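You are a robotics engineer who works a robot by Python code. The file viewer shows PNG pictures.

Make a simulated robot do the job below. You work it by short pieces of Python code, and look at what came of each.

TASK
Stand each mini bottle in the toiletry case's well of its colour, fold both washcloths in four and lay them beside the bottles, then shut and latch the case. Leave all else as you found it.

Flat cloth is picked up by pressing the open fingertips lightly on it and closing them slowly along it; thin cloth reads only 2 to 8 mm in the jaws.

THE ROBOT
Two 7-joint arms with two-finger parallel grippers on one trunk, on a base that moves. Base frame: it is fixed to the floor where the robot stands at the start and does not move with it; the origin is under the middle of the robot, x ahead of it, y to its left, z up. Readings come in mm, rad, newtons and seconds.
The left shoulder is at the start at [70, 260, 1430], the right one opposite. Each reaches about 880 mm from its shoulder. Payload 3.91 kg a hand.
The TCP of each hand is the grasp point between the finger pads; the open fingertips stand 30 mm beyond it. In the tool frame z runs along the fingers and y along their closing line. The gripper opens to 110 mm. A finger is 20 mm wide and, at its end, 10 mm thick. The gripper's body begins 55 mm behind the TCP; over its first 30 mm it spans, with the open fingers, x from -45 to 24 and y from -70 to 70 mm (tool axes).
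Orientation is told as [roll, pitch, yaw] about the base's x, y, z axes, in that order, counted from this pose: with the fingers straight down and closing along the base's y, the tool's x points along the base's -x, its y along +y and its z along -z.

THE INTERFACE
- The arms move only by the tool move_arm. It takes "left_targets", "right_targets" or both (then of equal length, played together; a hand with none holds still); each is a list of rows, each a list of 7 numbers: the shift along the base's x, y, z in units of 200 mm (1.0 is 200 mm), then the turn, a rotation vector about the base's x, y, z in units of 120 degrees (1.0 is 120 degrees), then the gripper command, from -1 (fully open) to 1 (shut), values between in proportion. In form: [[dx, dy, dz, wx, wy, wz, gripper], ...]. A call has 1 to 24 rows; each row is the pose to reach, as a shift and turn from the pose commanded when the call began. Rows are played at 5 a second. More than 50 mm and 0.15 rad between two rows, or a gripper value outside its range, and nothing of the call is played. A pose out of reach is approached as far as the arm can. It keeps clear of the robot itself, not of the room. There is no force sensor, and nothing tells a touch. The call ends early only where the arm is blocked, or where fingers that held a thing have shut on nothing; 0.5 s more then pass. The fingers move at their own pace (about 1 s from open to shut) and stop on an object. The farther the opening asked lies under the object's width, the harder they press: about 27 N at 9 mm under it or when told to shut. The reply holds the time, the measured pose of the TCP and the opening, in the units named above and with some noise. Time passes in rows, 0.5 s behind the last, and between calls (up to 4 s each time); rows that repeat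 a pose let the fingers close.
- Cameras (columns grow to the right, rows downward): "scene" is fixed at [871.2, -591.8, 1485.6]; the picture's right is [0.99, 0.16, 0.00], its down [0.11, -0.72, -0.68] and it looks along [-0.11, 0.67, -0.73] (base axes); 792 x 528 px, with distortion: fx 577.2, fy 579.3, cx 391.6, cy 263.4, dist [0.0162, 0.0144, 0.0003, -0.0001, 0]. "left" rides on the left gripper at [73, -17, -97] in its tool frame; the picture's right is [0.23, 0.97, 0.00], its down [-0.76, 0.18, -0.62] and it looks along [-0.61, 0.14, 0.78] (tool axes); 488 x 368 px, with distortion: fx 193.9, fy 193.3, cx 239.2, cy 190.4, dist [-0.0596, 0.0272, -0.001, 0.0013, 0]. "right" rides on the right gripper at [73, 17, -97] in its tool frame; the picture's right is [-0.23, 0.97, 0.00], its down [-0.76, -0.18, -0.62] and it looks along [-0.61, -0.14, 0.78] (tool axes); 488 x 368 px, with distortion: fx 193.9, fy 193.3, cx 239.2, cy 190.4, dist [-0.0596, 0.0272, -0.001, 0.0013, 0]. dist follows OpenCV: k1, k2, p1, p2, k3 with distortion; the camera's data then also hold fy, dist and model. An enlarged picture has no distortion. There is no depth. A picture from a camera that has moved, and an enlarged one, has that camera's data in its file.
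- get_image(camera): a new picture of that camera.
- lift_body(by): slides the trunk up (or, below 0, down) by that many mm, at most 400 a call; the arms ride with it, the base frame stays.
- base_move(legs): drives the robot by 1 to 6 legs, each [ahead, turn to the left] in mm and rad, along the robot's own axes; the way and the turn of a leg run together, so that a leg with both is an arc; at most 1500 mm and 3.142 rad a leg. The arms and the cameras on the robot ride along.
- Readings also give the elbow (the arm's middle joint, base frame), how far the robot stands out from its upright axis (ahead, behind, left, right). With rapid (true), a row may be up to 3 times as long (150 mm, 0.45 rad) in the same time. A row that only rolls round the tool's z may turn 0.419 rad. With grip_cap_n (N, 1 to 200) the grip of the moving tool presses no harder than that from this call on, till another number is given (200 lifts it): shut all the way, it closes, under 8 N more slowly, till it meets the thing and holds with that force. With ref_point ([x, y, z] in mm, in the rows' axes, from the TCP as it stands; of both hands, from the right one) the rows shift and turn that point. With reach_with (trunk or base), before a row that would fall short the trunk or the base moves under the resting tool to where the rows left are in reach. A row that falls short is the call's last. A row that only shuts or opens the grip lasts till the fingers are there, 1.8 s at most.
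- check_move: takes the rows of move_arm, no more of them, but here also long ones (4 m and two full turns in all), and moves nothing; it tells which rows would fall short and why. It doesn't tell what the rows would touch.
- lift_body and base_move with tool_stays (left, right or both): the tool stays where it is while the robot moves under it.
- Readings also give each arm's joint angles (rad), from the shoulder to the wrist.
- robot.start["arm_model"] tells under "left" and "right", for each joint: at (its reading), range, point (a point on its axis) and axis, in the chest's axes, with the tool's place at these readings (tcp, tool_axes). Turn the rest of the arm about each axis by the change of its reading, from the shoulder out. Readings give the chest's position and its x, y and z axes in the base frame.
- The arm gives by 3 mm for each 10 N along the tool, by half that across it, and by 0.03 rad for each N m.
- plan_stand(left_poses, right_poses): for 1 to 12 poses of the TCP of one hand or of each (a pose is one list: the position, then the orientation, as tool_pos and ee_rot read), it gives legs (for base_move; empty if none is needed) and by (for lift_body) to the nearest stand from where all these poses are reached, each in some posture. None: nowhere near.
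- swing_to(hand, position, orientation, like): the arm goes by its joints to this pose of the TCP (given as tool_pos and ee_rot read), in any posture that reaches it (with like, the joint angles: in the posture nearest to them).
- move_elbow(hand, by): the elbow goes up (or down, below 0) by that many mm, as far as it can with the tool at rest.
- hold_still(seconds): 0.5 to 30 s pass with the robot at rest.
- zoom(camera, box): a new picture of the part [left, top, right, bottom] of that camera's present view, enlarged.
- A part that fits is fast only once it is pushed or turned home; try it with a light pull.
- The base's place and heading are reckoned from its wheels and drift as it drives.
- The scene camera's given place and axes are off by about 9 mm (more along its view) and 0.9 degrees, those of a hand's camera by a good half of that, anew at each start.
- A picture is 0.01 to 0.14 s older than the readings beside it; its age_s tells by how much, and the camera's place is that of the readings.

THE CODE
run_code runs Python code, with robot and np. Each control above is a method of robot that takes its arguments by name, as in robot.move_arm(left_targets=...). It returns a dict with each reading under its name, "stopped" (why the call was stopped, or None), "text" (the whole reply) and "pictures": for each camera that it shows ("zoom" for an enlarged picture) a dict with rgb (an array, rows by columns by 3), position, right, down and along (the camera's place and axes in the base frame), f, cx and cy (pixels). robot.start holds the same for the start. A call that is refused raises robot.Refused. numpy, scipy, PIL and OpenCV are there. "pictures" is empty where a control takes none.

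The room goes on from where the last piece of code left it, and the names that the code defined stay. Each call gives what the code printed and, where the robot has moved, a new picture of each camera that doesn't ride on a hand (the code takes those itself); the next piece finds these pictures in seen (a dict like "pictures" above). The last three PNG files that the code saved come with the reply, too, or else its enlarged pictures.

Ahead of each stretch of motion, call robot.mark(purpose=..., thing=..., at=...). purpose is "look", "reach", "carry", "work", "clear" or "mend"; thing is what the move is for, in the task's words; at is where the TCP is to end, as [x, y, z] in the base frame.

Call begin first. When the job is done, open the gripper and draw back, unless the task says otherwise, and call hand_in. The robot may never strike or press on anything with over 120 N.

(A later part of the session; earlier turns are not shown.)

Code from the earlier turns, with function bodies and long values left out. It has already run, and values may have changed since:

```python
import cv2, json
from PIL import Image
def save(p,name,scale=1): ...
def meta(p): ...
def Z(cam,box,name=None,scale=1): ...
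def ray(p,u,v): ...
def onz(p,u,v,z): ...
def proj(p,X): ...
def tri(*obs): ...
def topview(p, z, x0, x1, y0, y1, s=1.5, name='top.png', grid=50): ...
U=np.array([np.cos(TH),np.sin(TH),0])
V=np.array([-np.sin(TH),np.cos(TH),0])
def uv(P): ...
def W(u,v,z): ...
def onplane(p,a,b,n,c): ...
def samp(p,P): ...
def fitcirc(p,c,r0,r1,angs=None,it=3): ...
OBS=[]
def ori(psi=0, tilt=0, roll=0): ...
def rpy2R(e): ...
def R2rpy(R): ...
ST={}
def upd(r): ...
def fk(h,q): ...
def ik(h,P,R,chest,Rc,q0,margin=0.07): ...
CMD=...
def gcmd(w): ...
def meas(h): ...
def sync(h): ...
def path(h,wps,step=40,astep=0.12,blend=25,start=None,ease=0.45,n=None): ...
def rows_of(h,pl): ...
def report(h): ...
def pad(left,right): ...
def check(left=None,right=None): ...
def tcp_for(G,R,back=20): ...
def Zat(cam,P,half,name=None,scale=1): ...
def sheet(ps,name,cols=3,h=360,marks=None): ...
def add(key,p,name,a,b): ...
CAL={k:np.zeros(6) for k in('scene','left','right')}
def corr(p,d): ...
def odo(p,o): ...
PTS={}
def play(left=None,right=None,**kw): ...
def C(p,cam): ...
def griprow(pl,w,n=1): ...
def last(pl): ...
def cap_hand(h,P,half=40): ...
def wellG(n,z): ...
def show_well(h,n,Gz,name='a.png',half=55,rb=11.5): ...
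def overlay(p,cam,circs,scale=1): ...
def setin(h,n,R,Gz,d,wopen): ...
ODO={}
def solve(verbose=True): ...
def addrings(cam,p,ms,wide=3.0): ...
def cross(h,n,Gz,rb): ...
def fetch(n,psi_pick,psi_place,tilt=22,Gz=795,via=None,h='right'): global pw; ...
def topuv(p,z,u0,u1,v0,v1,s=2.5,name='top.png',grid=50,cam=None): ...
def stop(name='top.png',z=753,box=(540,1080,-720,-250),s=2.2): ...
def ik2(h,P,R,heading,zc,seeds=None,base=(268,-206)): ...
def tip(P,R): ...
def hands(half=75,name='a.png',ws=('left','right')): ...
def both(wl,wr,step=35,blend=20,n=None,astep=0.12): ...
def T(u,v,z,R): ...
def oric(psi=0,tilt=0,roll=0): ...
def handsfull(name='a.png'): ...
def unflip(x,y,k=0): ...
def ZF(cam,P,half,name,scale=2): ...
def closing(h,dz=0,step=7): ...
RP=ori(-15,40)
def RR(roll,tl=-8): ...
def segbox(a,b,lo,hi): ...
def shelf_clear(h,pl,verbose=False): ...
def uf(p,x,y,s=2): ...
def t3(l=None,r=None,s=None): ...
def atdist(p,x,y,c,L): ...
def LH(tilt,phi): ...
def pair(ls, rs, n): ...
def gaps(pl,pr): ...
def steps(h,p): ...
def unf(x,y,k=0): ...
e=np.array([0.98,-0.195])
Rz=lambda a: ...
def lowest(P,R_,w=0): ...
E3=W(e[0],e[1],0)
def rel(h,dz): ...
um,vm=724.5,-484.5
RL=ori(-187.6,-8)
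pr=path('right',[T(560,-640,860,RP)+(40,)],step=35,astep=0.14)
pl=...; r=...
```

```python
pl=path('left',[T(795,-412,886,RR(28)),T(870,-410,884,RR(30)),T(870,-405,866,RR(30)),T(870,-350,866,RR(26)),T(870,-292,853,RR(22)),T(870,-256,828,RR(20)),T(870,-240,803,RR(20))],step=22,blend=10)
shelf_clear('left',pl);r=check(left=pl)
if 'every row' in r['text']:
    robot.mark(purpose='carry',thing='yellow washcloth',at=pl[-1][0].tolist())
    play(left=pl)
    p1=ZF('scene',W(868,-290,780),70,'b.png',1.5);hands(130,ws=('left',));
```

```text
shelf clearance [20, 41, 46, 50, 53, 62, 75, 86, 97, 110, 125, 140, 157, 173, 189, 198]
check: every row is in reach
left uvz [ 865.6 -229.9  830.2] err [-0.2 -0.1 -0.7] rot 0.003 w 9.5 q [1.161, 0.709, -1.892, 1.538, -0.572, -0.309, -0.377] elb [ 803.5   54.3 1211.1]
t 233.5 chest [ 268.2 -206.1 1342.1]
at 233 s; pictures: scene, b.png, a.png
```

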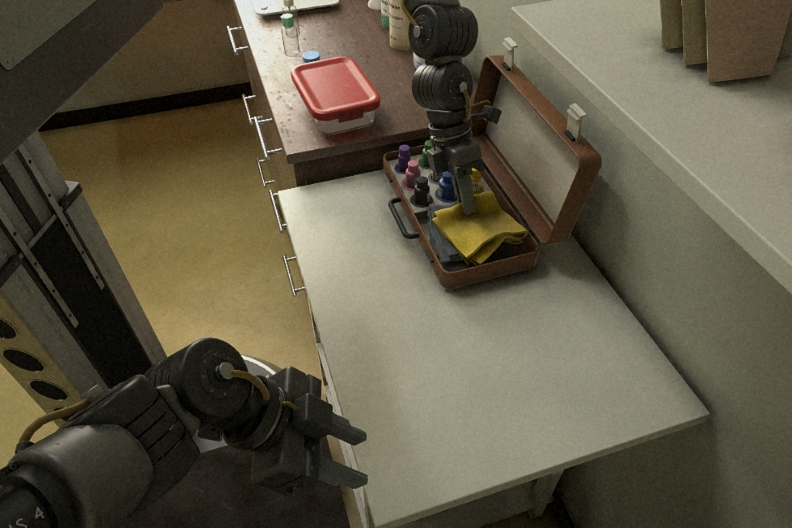

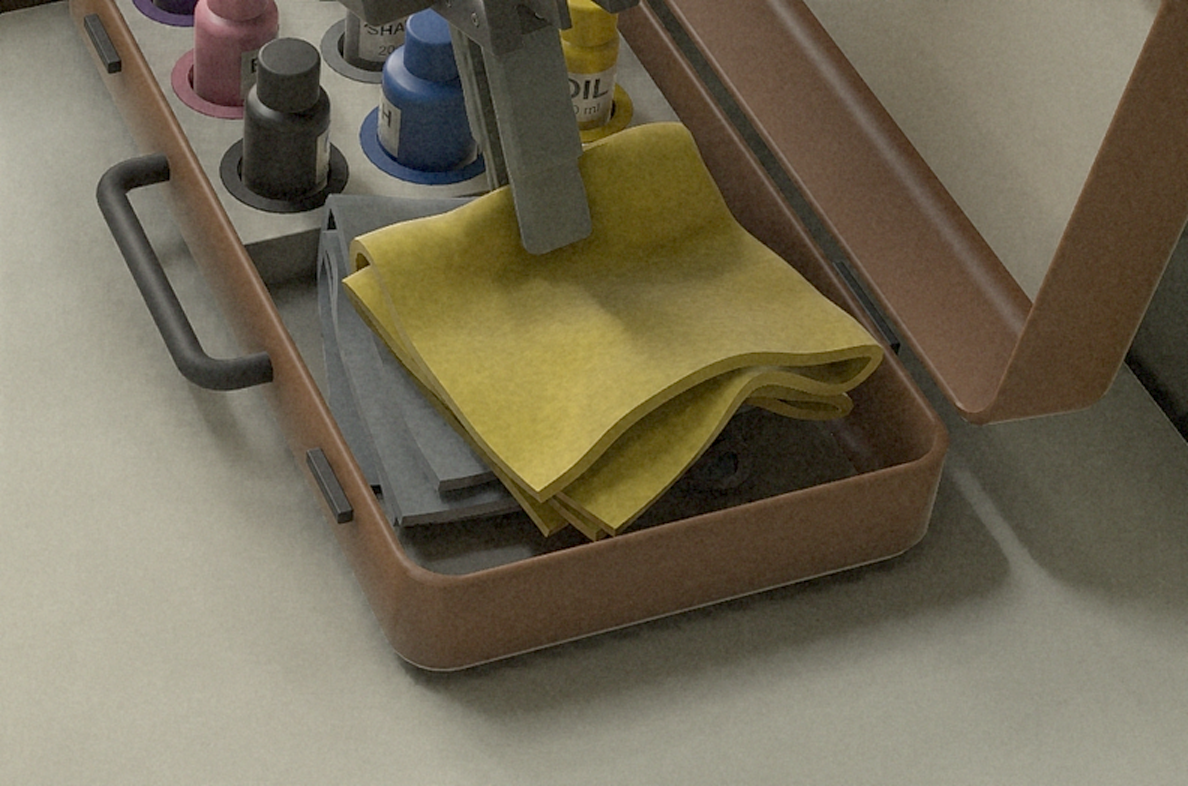

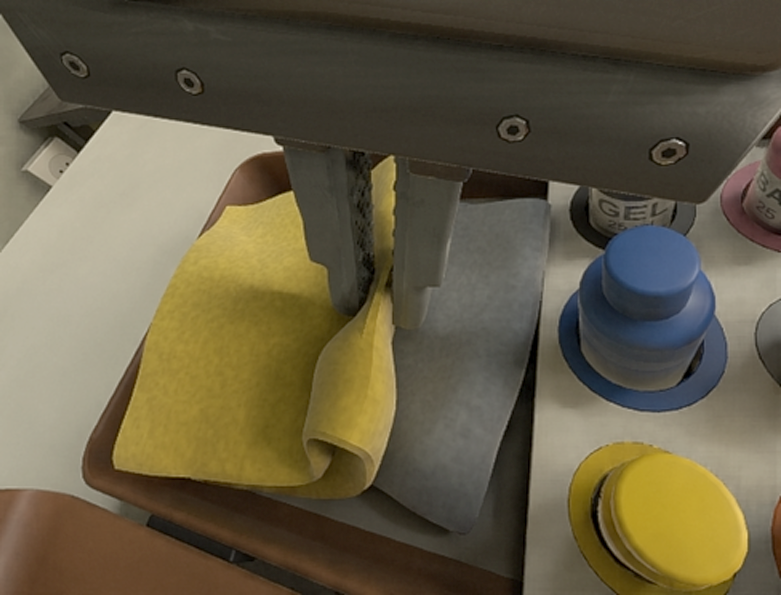

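```python
report('left');report('right')
```

```text
left uvz [ 865.6 -229.9  830.2] err [-0.2 -0.1 -0.7] rot 0.003 w 9.5 q [1.161, 0.709, -1.892, 1.538, -0.572, -0.309, -0.377] elb [ 803.5   54.3 1211.1]
right uvz [ 541.9 -635.2  882.4] err [ 0.5 -0.2 -0.6] rot 0.004 w 38.7 q [0.892, 0.913, -1.859, 2.08, 0.087, -1.005, 1.482] elb [ 240.8 -807.3 1175. ]
at 233 s; pictures: none, as the robot has not moved
```

```python
pz=stop('top.png',z=790,box=(740,1030,-420,-100),s=3.2)
ps=ZF('left',W(870,-290,785),130,'b.png',2)
p=Zat('scene',W(880,-250,800),75,'c.png',1.5)
print(pz['rgb'].shape, ps['rgb'].shape)
```

```text
(524, 792, 3) (372, 488, 3)
at 233 s; pictures: top.png, b.png, c.png
```

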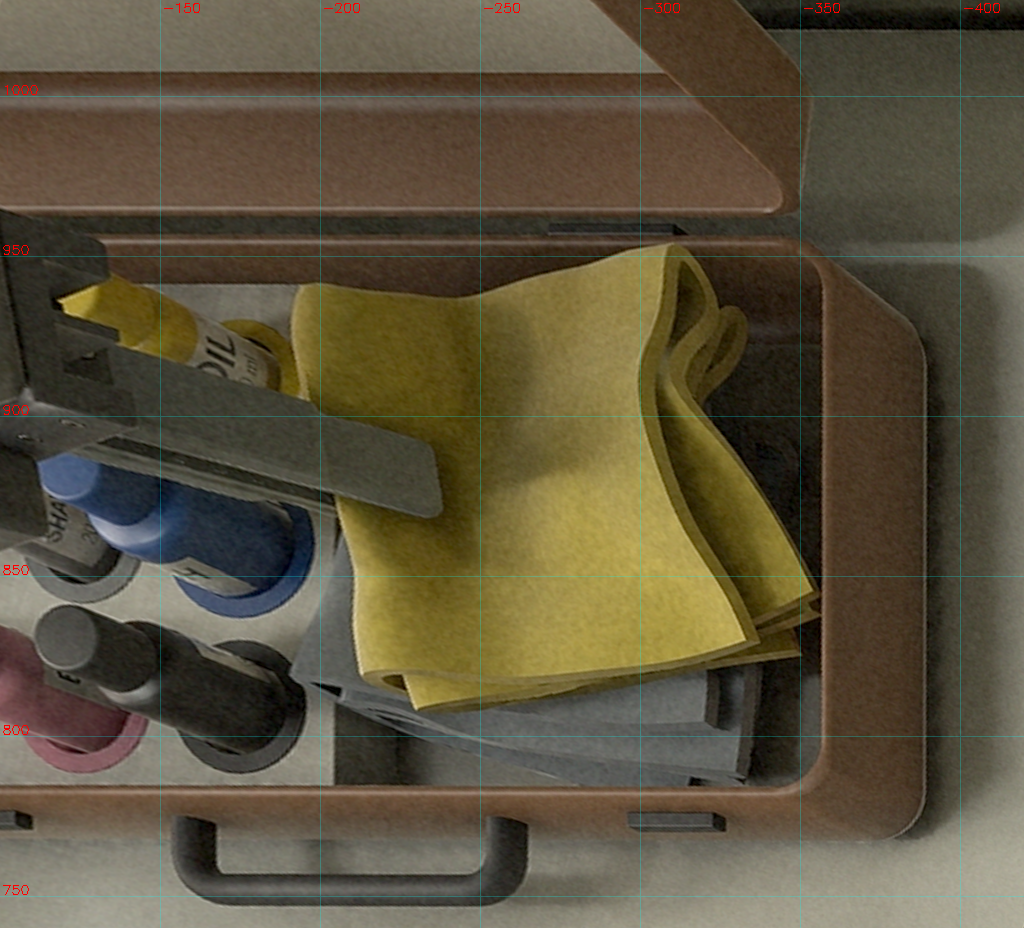

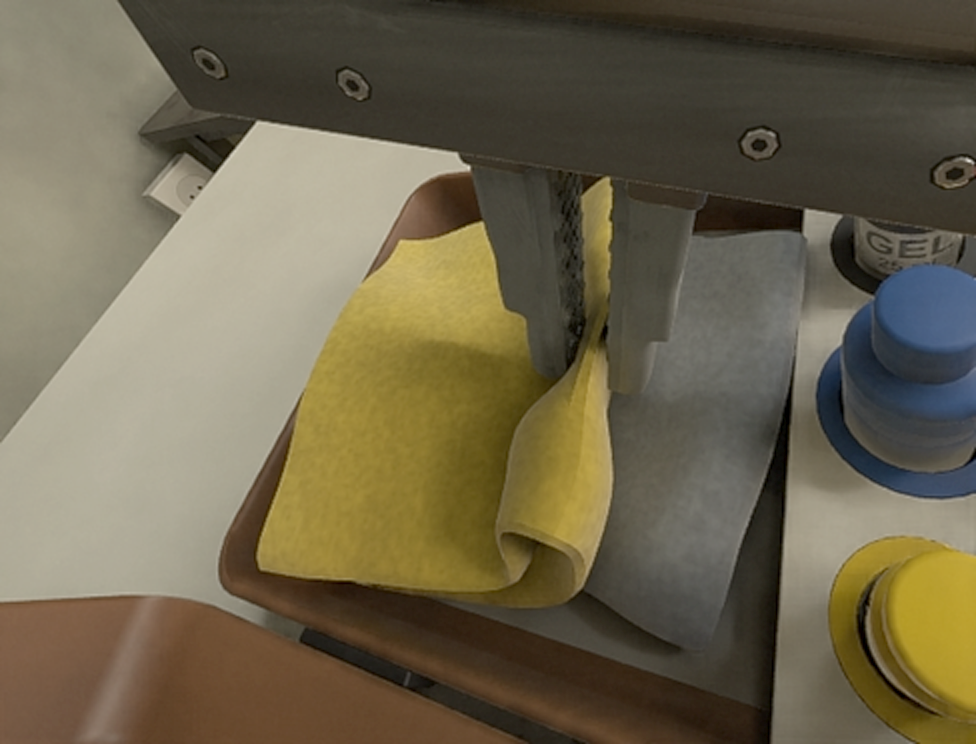

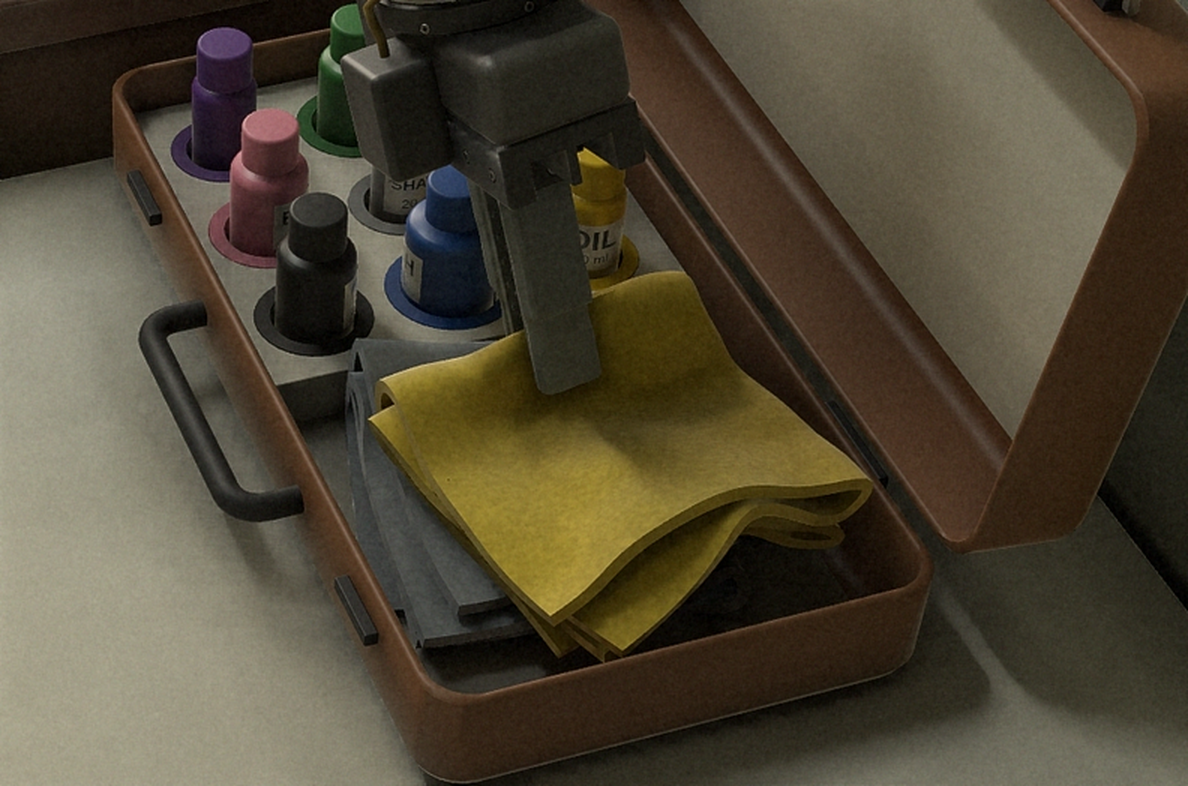

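```python
Rn=oric(172,-8,20)
pl=path('left',[T(859,-223,799,Rn)],step=8)
print(len(pl));check(left=pl);shelf_clear('left',pl)
print([uv(p[0]) for p in pl],CMD['left']['w'])
```

```text
4
check: every row is in reach
shelf clearance [203, 209, 215, 218]
[array([ 863.6, -225.8,  830. ]), array([ 860.4, -219.9,  828.6]), array([ 857.7, -215. ,  827.5]), array([ 856.3, -212.4,  826.9])] 0.0
at 233 s; pictures: scene
```

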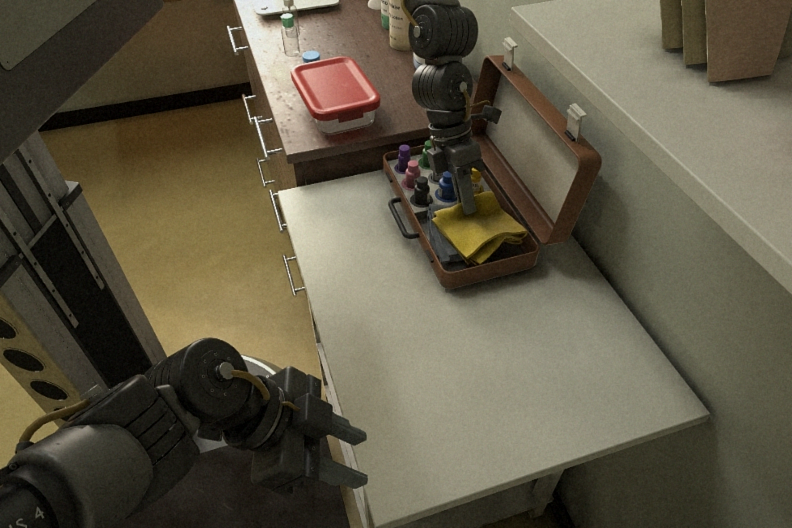

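```python
robot.mark(purpose='carry',thing='yellow washcloth',at=[float(x) for x in pl[-1][0]])
play(left=pl)
pz=stop('top.png',z=790,box=(740,1030,-420,-100),s=3.2)
ps=ZF('left',W(870,-290,785),130,'b.png',2)
p=Zat('scene',W(880,-250,800),75,'c.png',1.5)
```

```text
left uvz [ 855.9 -212.3  826.9] err [-0.4  0.1  0. ] rot 0.003 w 9.5 q [1.171, 0.747, -1.948, 1.557, -0.522, -0.244, -0.518] elb [ 802.7   68.2 1217. ]
t 234.6 chest [ 268.1 -206.1 1343.3]
at 235 s; pictures: scene, top.png, b.png, c.png
```

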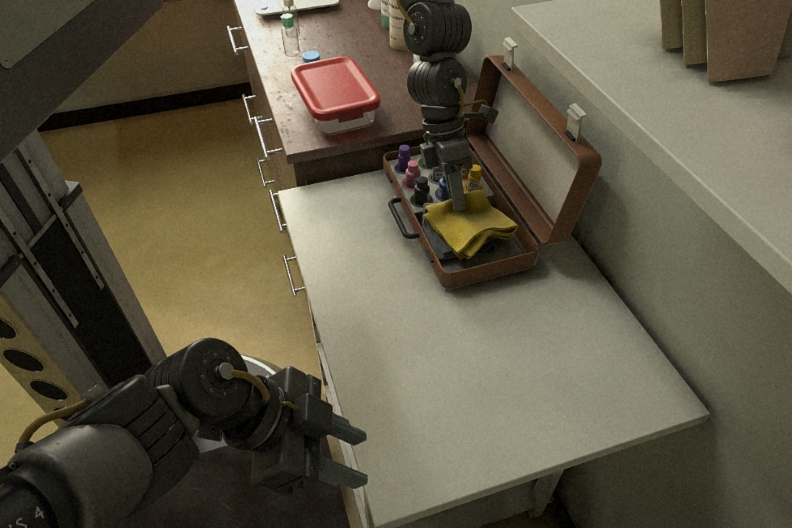

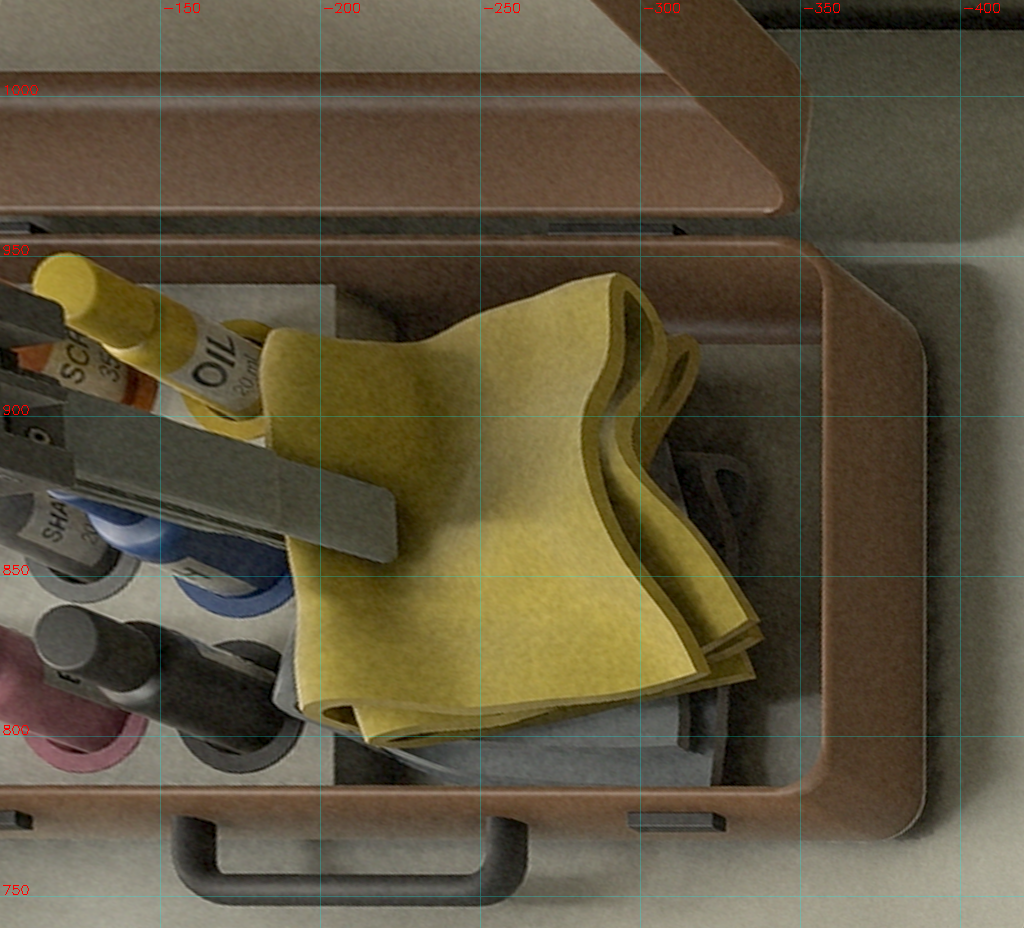

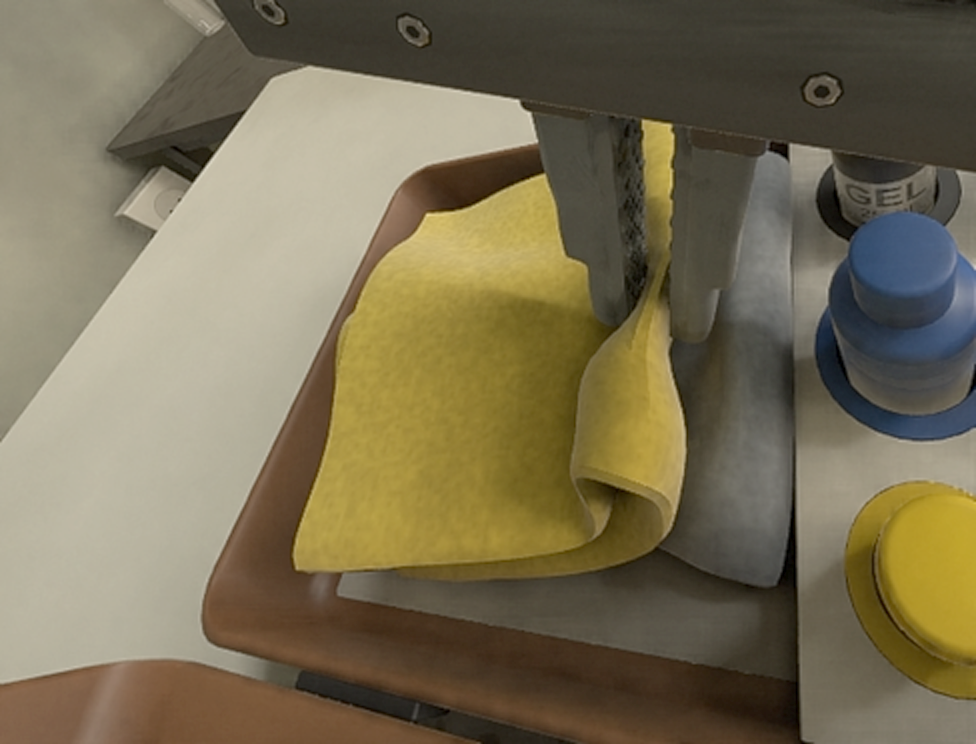

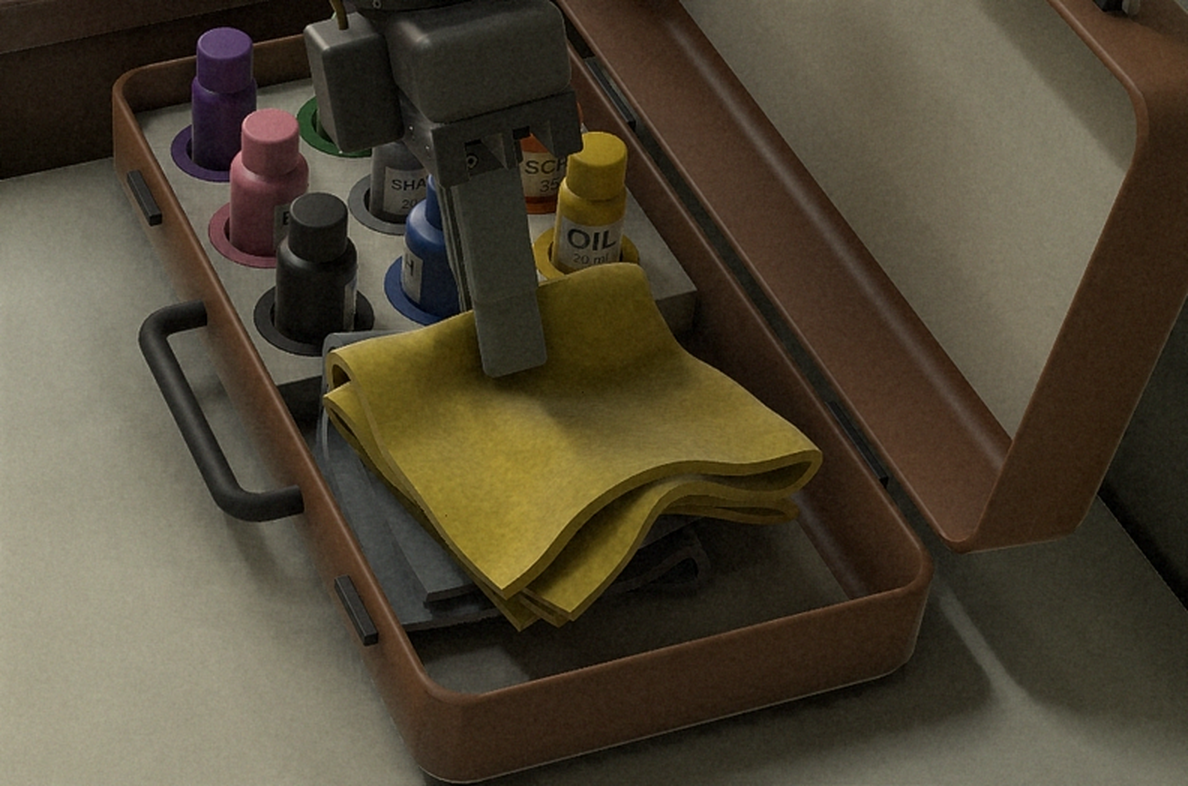

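```python
P0=CMD['left']['P']
pl=[(P0,Rn,28)]
pl2=path('left',[T(859,-222,835,Rn)+(30,),T(835,-235,885,Rn)+(45,)],step=18,start=(P0,Rn,28))
print([(uv(p[0]).tolist(),round(p[2])) for p in pl+pl2]);check(left=pl+pl2);shelf_clear('left',pl2)
robot.mark(purpose='clear',thing='yellow washcloth',at=[float(x) for x in pl2[-1][0]])
play(left=pl+pl2)
pz=stop('top.png',z=790,box=(740,1030,-420,-100),s=3.2)
ps=ZF('left',W(870,-250,785),100,'b.png',2)
p=Zat('scene',W(880,-250,800),75,'c.png',1.5)
```

```text
[([856.3, -212.4, 826.9], 28), ([856.3, -212.1, 837.8], 29), ([855.0, -212.4, 852.9], 29), ([852.0, -213.8, 867.5], 32), ([847.1, -216.3, 881.6], 36), ([840.8, -219.8, 895.2], 40), ([835.2, -222.8, 906.8], 43), ([832.3, -224.4, 912.9], 45)]
check: every row is in reach
shelf clearance [213, 206, 198, 190, 181, 173, 169]
left uvz [ 832.2 -224.5  912. ] err [-0.1 -0.1 -0.9] rot 0.004 w 43.6 q [1.337, 0.806, -1.92, 1.833, -0.709, -0.328, -0.323] elb [ 814.    81.6 1266. ]
t 237.0 chest [ 268.2 -206.4 1342.3]
at 237 s; pictures: scene, top.png, b.png, c.png
```

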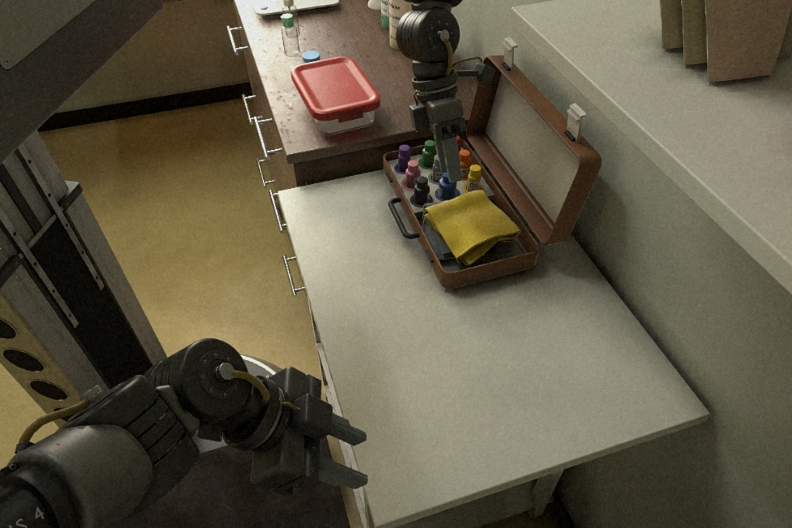

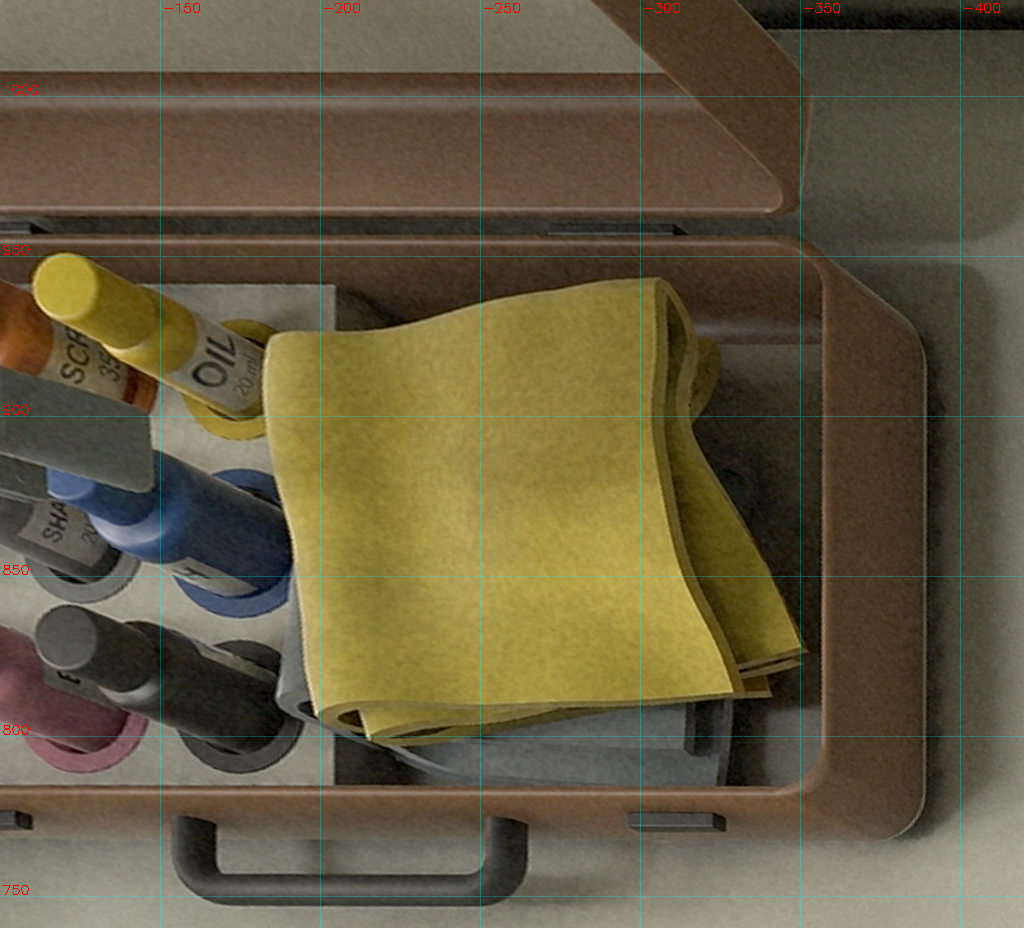

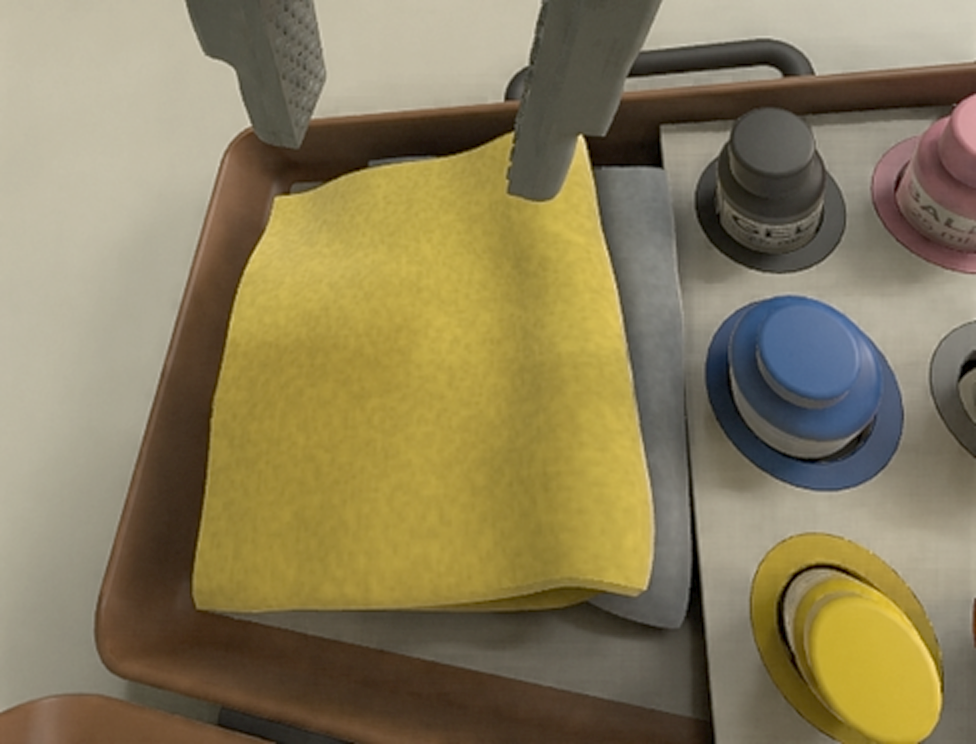

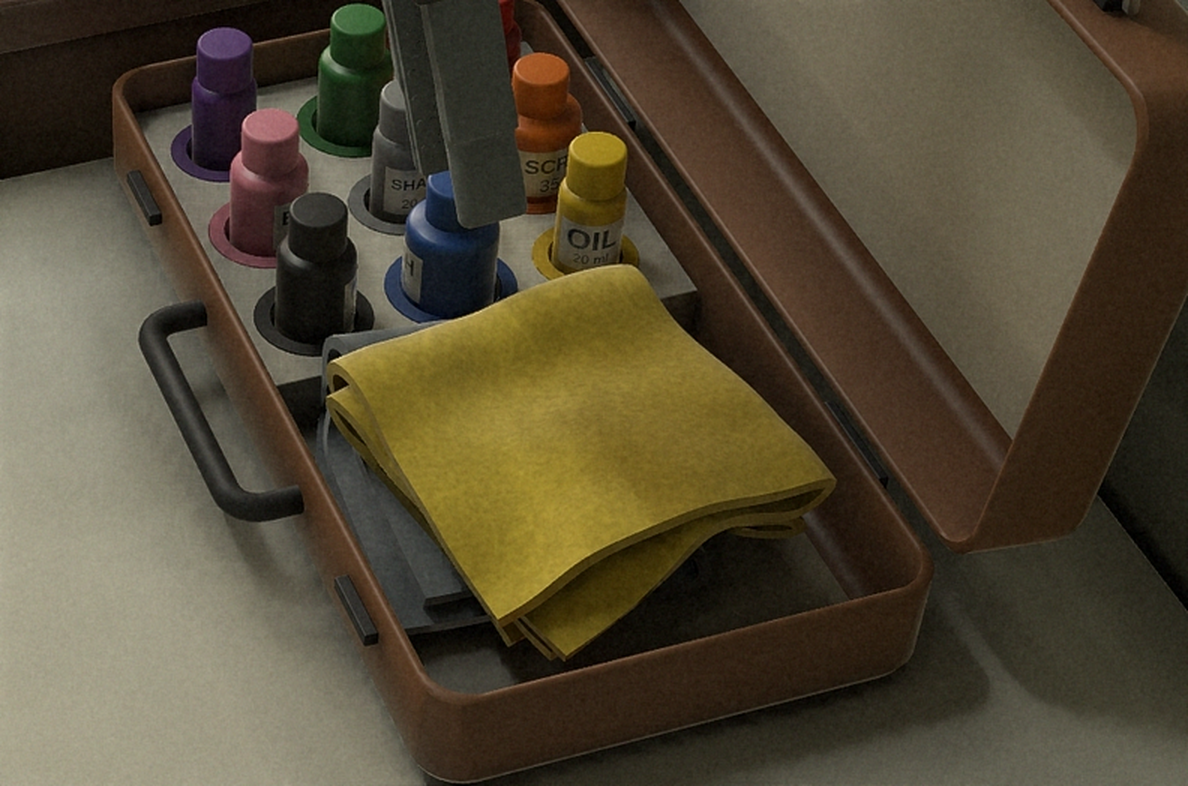

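```python
s1=Zat('scene',W(1000,-287,985),30,'a.png',1.3)
r1=ZF('right',W(930,-200,880),60,'b.png',3)
s2=Zat('scene',W(960,-220,880),115,'c.png',1.8)
```

```text
at 237 s; pictures: a.png, b.png, c.png
```

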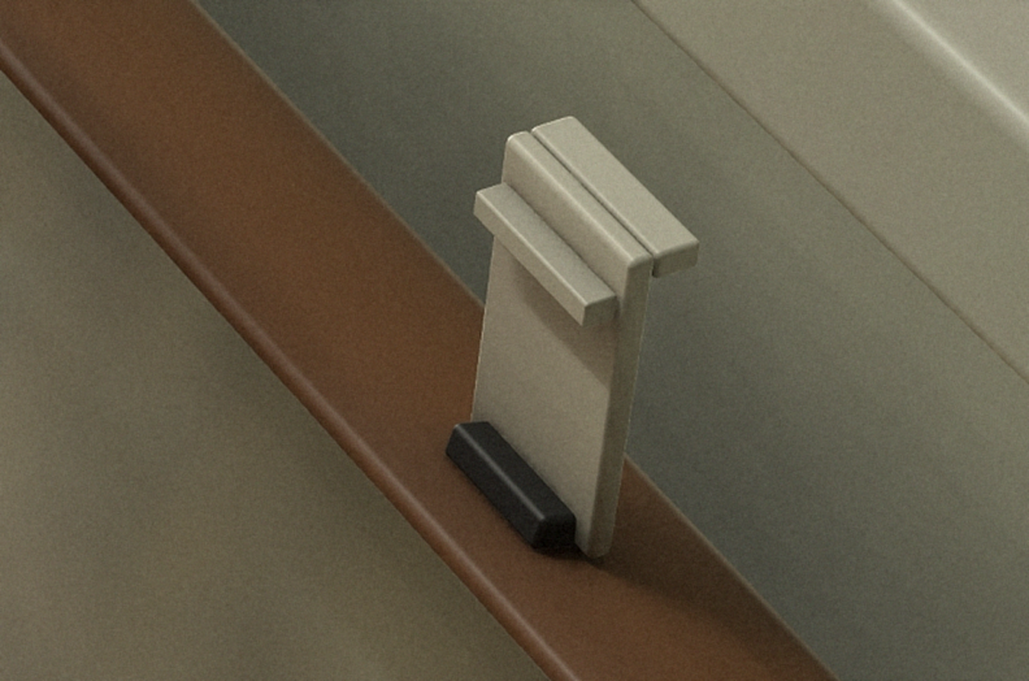

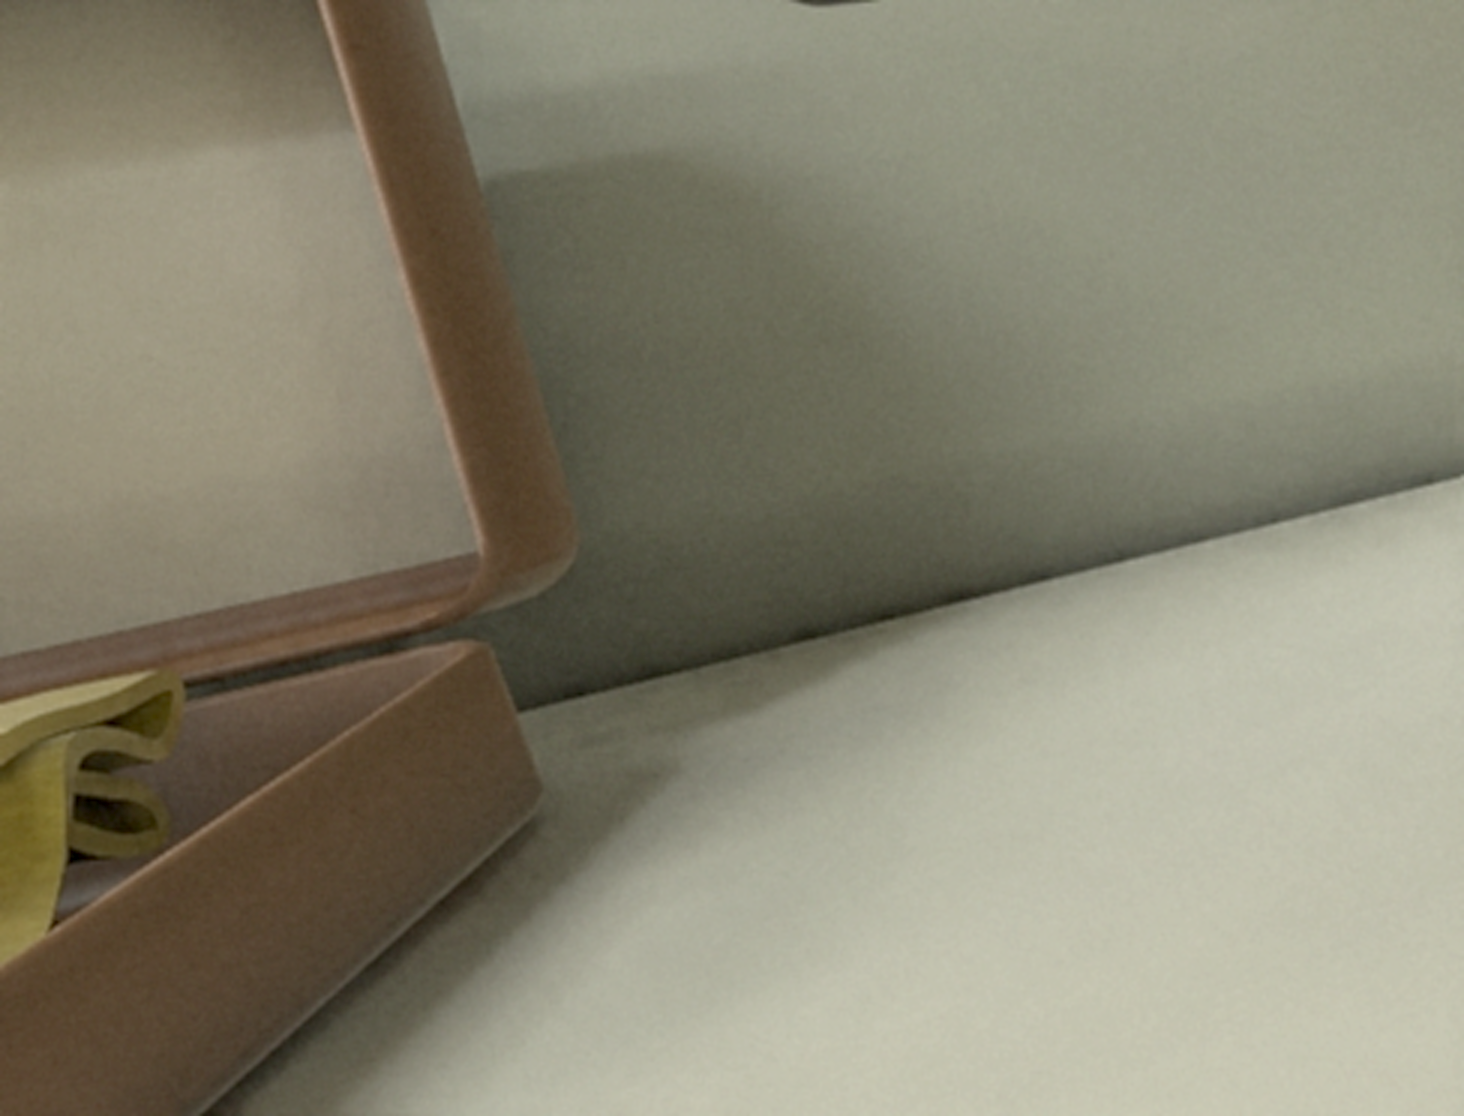

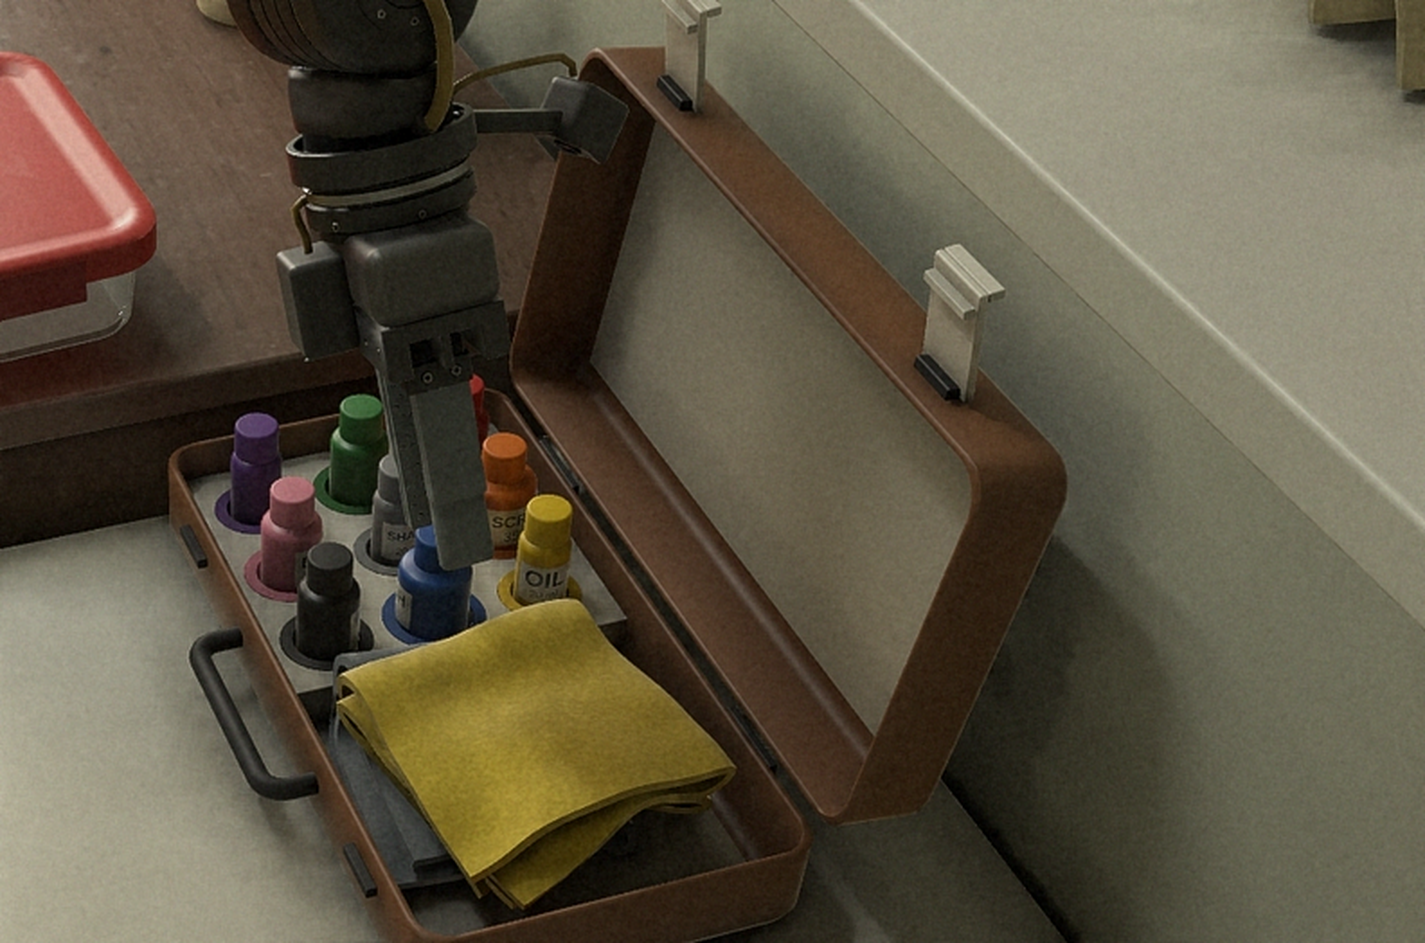

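```python
def rect(p,cam,fn,a0,a1,b0,b1,s,name=None,g=20,calib=True,gam=0.7):
    pc=C(p,cam) if calib else p
    A,B=np.meshgrid(np.arange(a0,a1,1/s),np.arange(b1,b0,-1/s))
    X=fn(A.ravel(),B.ravel())
    Pw=X[:,0:1]*np.r_[U[:2],0]+X[:,1:2]*np.r_[V[:2],0]+X[:,2:3]*np.array([0,0,1.])
    q=proj(pc,Pw).astype(np.float32)
    im=cv2.remap(np.asarray(p['rgb']).astype(np.uint8),q[:,0].reshape(A.shape),q[:,1].reshape(A.shape),cv2.INTER_CUBIC)
    im=np.ascontiguousarray((255*(im/255.)**gam).astype(np.uint8));ov=im.copy()
    for a in np.arange(np.ceil(a0/g)*g,a1,g):
        x=int(round((a-a0)*s));cv2.line(ov,(x,0),(x,im.shape[0]),(0,255,255),1)
    for b in np.arange(np.ceil(b0/g)*g,b1,g):
        y=int(round((b1-b)*s));cv2.line(ov,(0,y),(im.shape[1],y),(0,255,255),1)
    im=cv2.addWeighted(im,0.7,ov,0.3,0)
    for a in np.arange(np.ceil(a0/g)*g,a1,g): cv2.putText(im,str(int(a)),(int((a-a0)*s)+2,12),0,0.4,(255,0,0),1)
    for b in np.arange(np.ceil(b0/g)*g,b1,g): cv2.putText(im,str(int(b)),(2,int((b1-b)*s)-2),0,0.4,(255,0,0),1)
    if name: Image.fromarray(im).save(name)
    return im
sidev=lambda v:(lambda a,b:np.c_[a,np.full(len(a),v),b])
frontu=lambda u:(lambda a,b:np.c_[np.full(len(a),u),-a,b])
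print(W(100,50,3),100*U+50*V)
s3=Zat('scene',W(930,-361,860),105)
rect(s3,'scene',sidev(-361),760,1060,730,1040,3.4,'a.png')
rect(s1,'scene',sidev(-303),960,1050,950,1030,11,'b.png',g=10);
print(CAL,ODO)
```

```text
[66.55801749 89.83334741  3.        ] [66.55801749 89.83334741  0.        ]
{'scene': array([ 1.21767625e+00,  3.91837040e-01,  3.93742751e+00,  6.17871875e-04,
       -2.39007747e-04,  8.34443180e-03]), 'left': array([-1.70451960e+00,  7.69837096e-02, -5.09291714e+00,  8.97124315e-04,
       -2.93052224e-03, -7.48271635e-03]), 'right': array([-7.99108494e-01, -1.95486613e+00,  7.67213557e-02, -1.85411471e-03,
       -4.70823408e-03, -7.07059773e-04])} {'0': array([-3.30571122e+00, -3.35967773e-01, -9.50221782e-04]), '1': array([-2.04772302,  3.26020333,  0.01244856]), '2': array([-4.20350038,  6.09999527,  0.0157776 ])}
at 237 s; pictures: a.png, b.png
```

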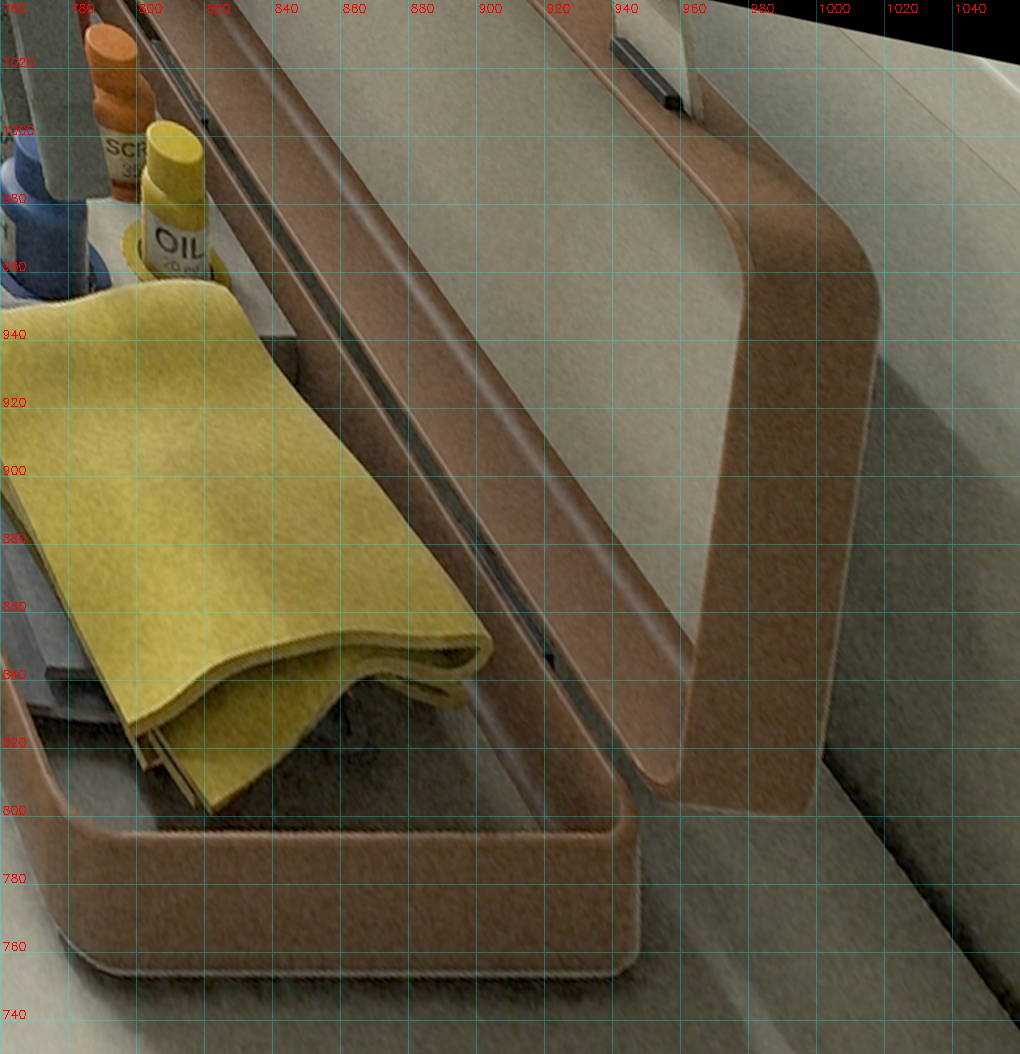

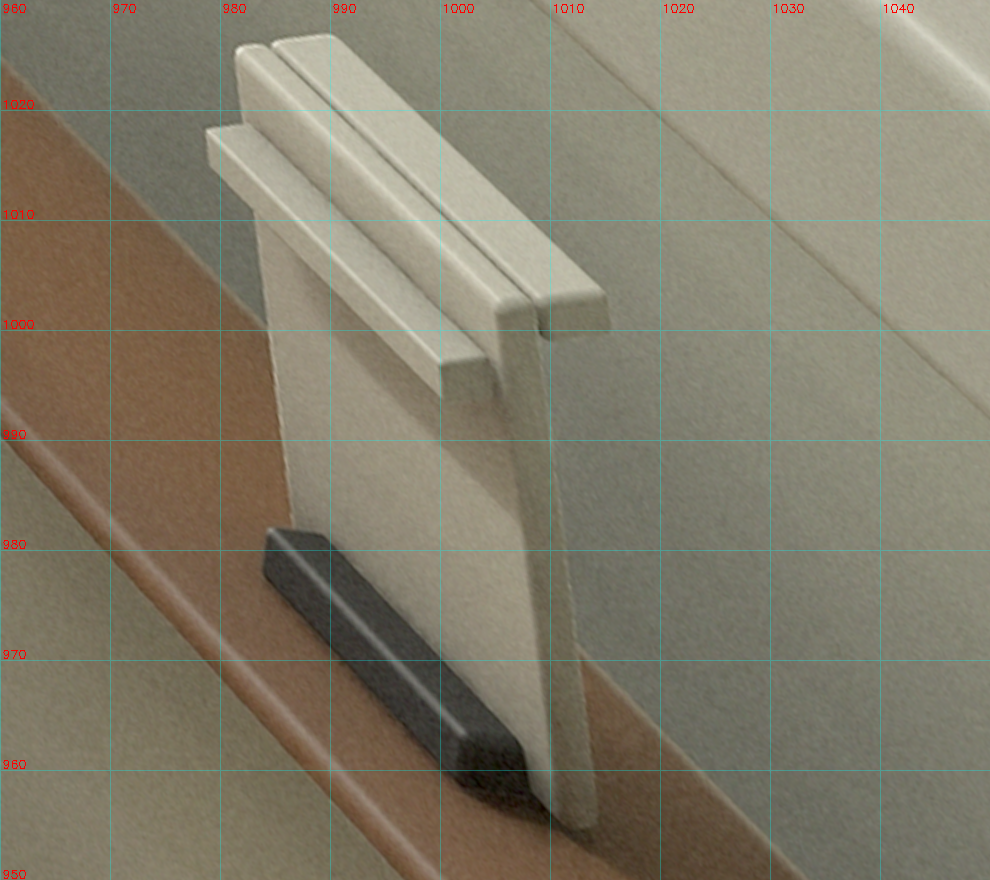

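```python
pr=robot.get_image(camera='right')['pictures']['right'];pl_=robot.get_image(camera='left')['pictures']['left']
im=np.hstack([cv2.resize(np.asarray(p['rgb']).astype(np.uint8),None,fx=2,fy=2,interpolation=cv2.INTER_CUBIC)[::-1,::-1] for p in(pl_,pr)])
Image.fromarray((255*(im/255.)**0.75).astype(np.uint8)).save('a.png')
print(sorted({o[0] for o in OBS}),{n:uv(P).tolist() for n,P in PTS.items()})
```

```text
['left', 'left0', 'left1', 'right', 'right0', 'right1', 'right2', 'scene'] {'c_green': [795.2, -464.6, 816.8], 'c_grey': [664.4, -54.0, 818.6], 'c_orange': [890.3, -623.7, 817.5], 'c_pink': [908.3, -431.0, 817.1], 'c_purple': [624.4, -217.3, 816.9], 'c_red': [658.3, -429.0, 817.3], 't_cloth': [594.6, -516.8, 752.6], 't_corner': [568.2, -17.0, 748.8], 'w_black': [815.2, -160.5, 776.6], 'w_blue': [867.2, -160.6, 776.6], 'w_green': [867.4, -60.6, 776.6], 'w_grey': [867.3, -110.6, 776.6], 'w_orange': [919.3, -110.7, 776.6], 'w_pink': [815.3, -110.5, 776.6], 'w_purple': [815.3, -60.5, 776.6], 'w_red': [919.3, -60.6, 776.6], 'w_yellow': [919.2, -160.8, 776.6], 'c_blue': [835.3, -559.3, 817.3], 'c_black': [992.9, -580.7, 817.3], 'c_yellow': [624.6, -643.8, 817.3], 't_BR': [1051.2, -677.9, 748.2], 't_FR': [565.9, -678.3, 746.8], 't_fold': [747.9, -461.4, 782.2]}
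at 237 s; pictures: a.png
```

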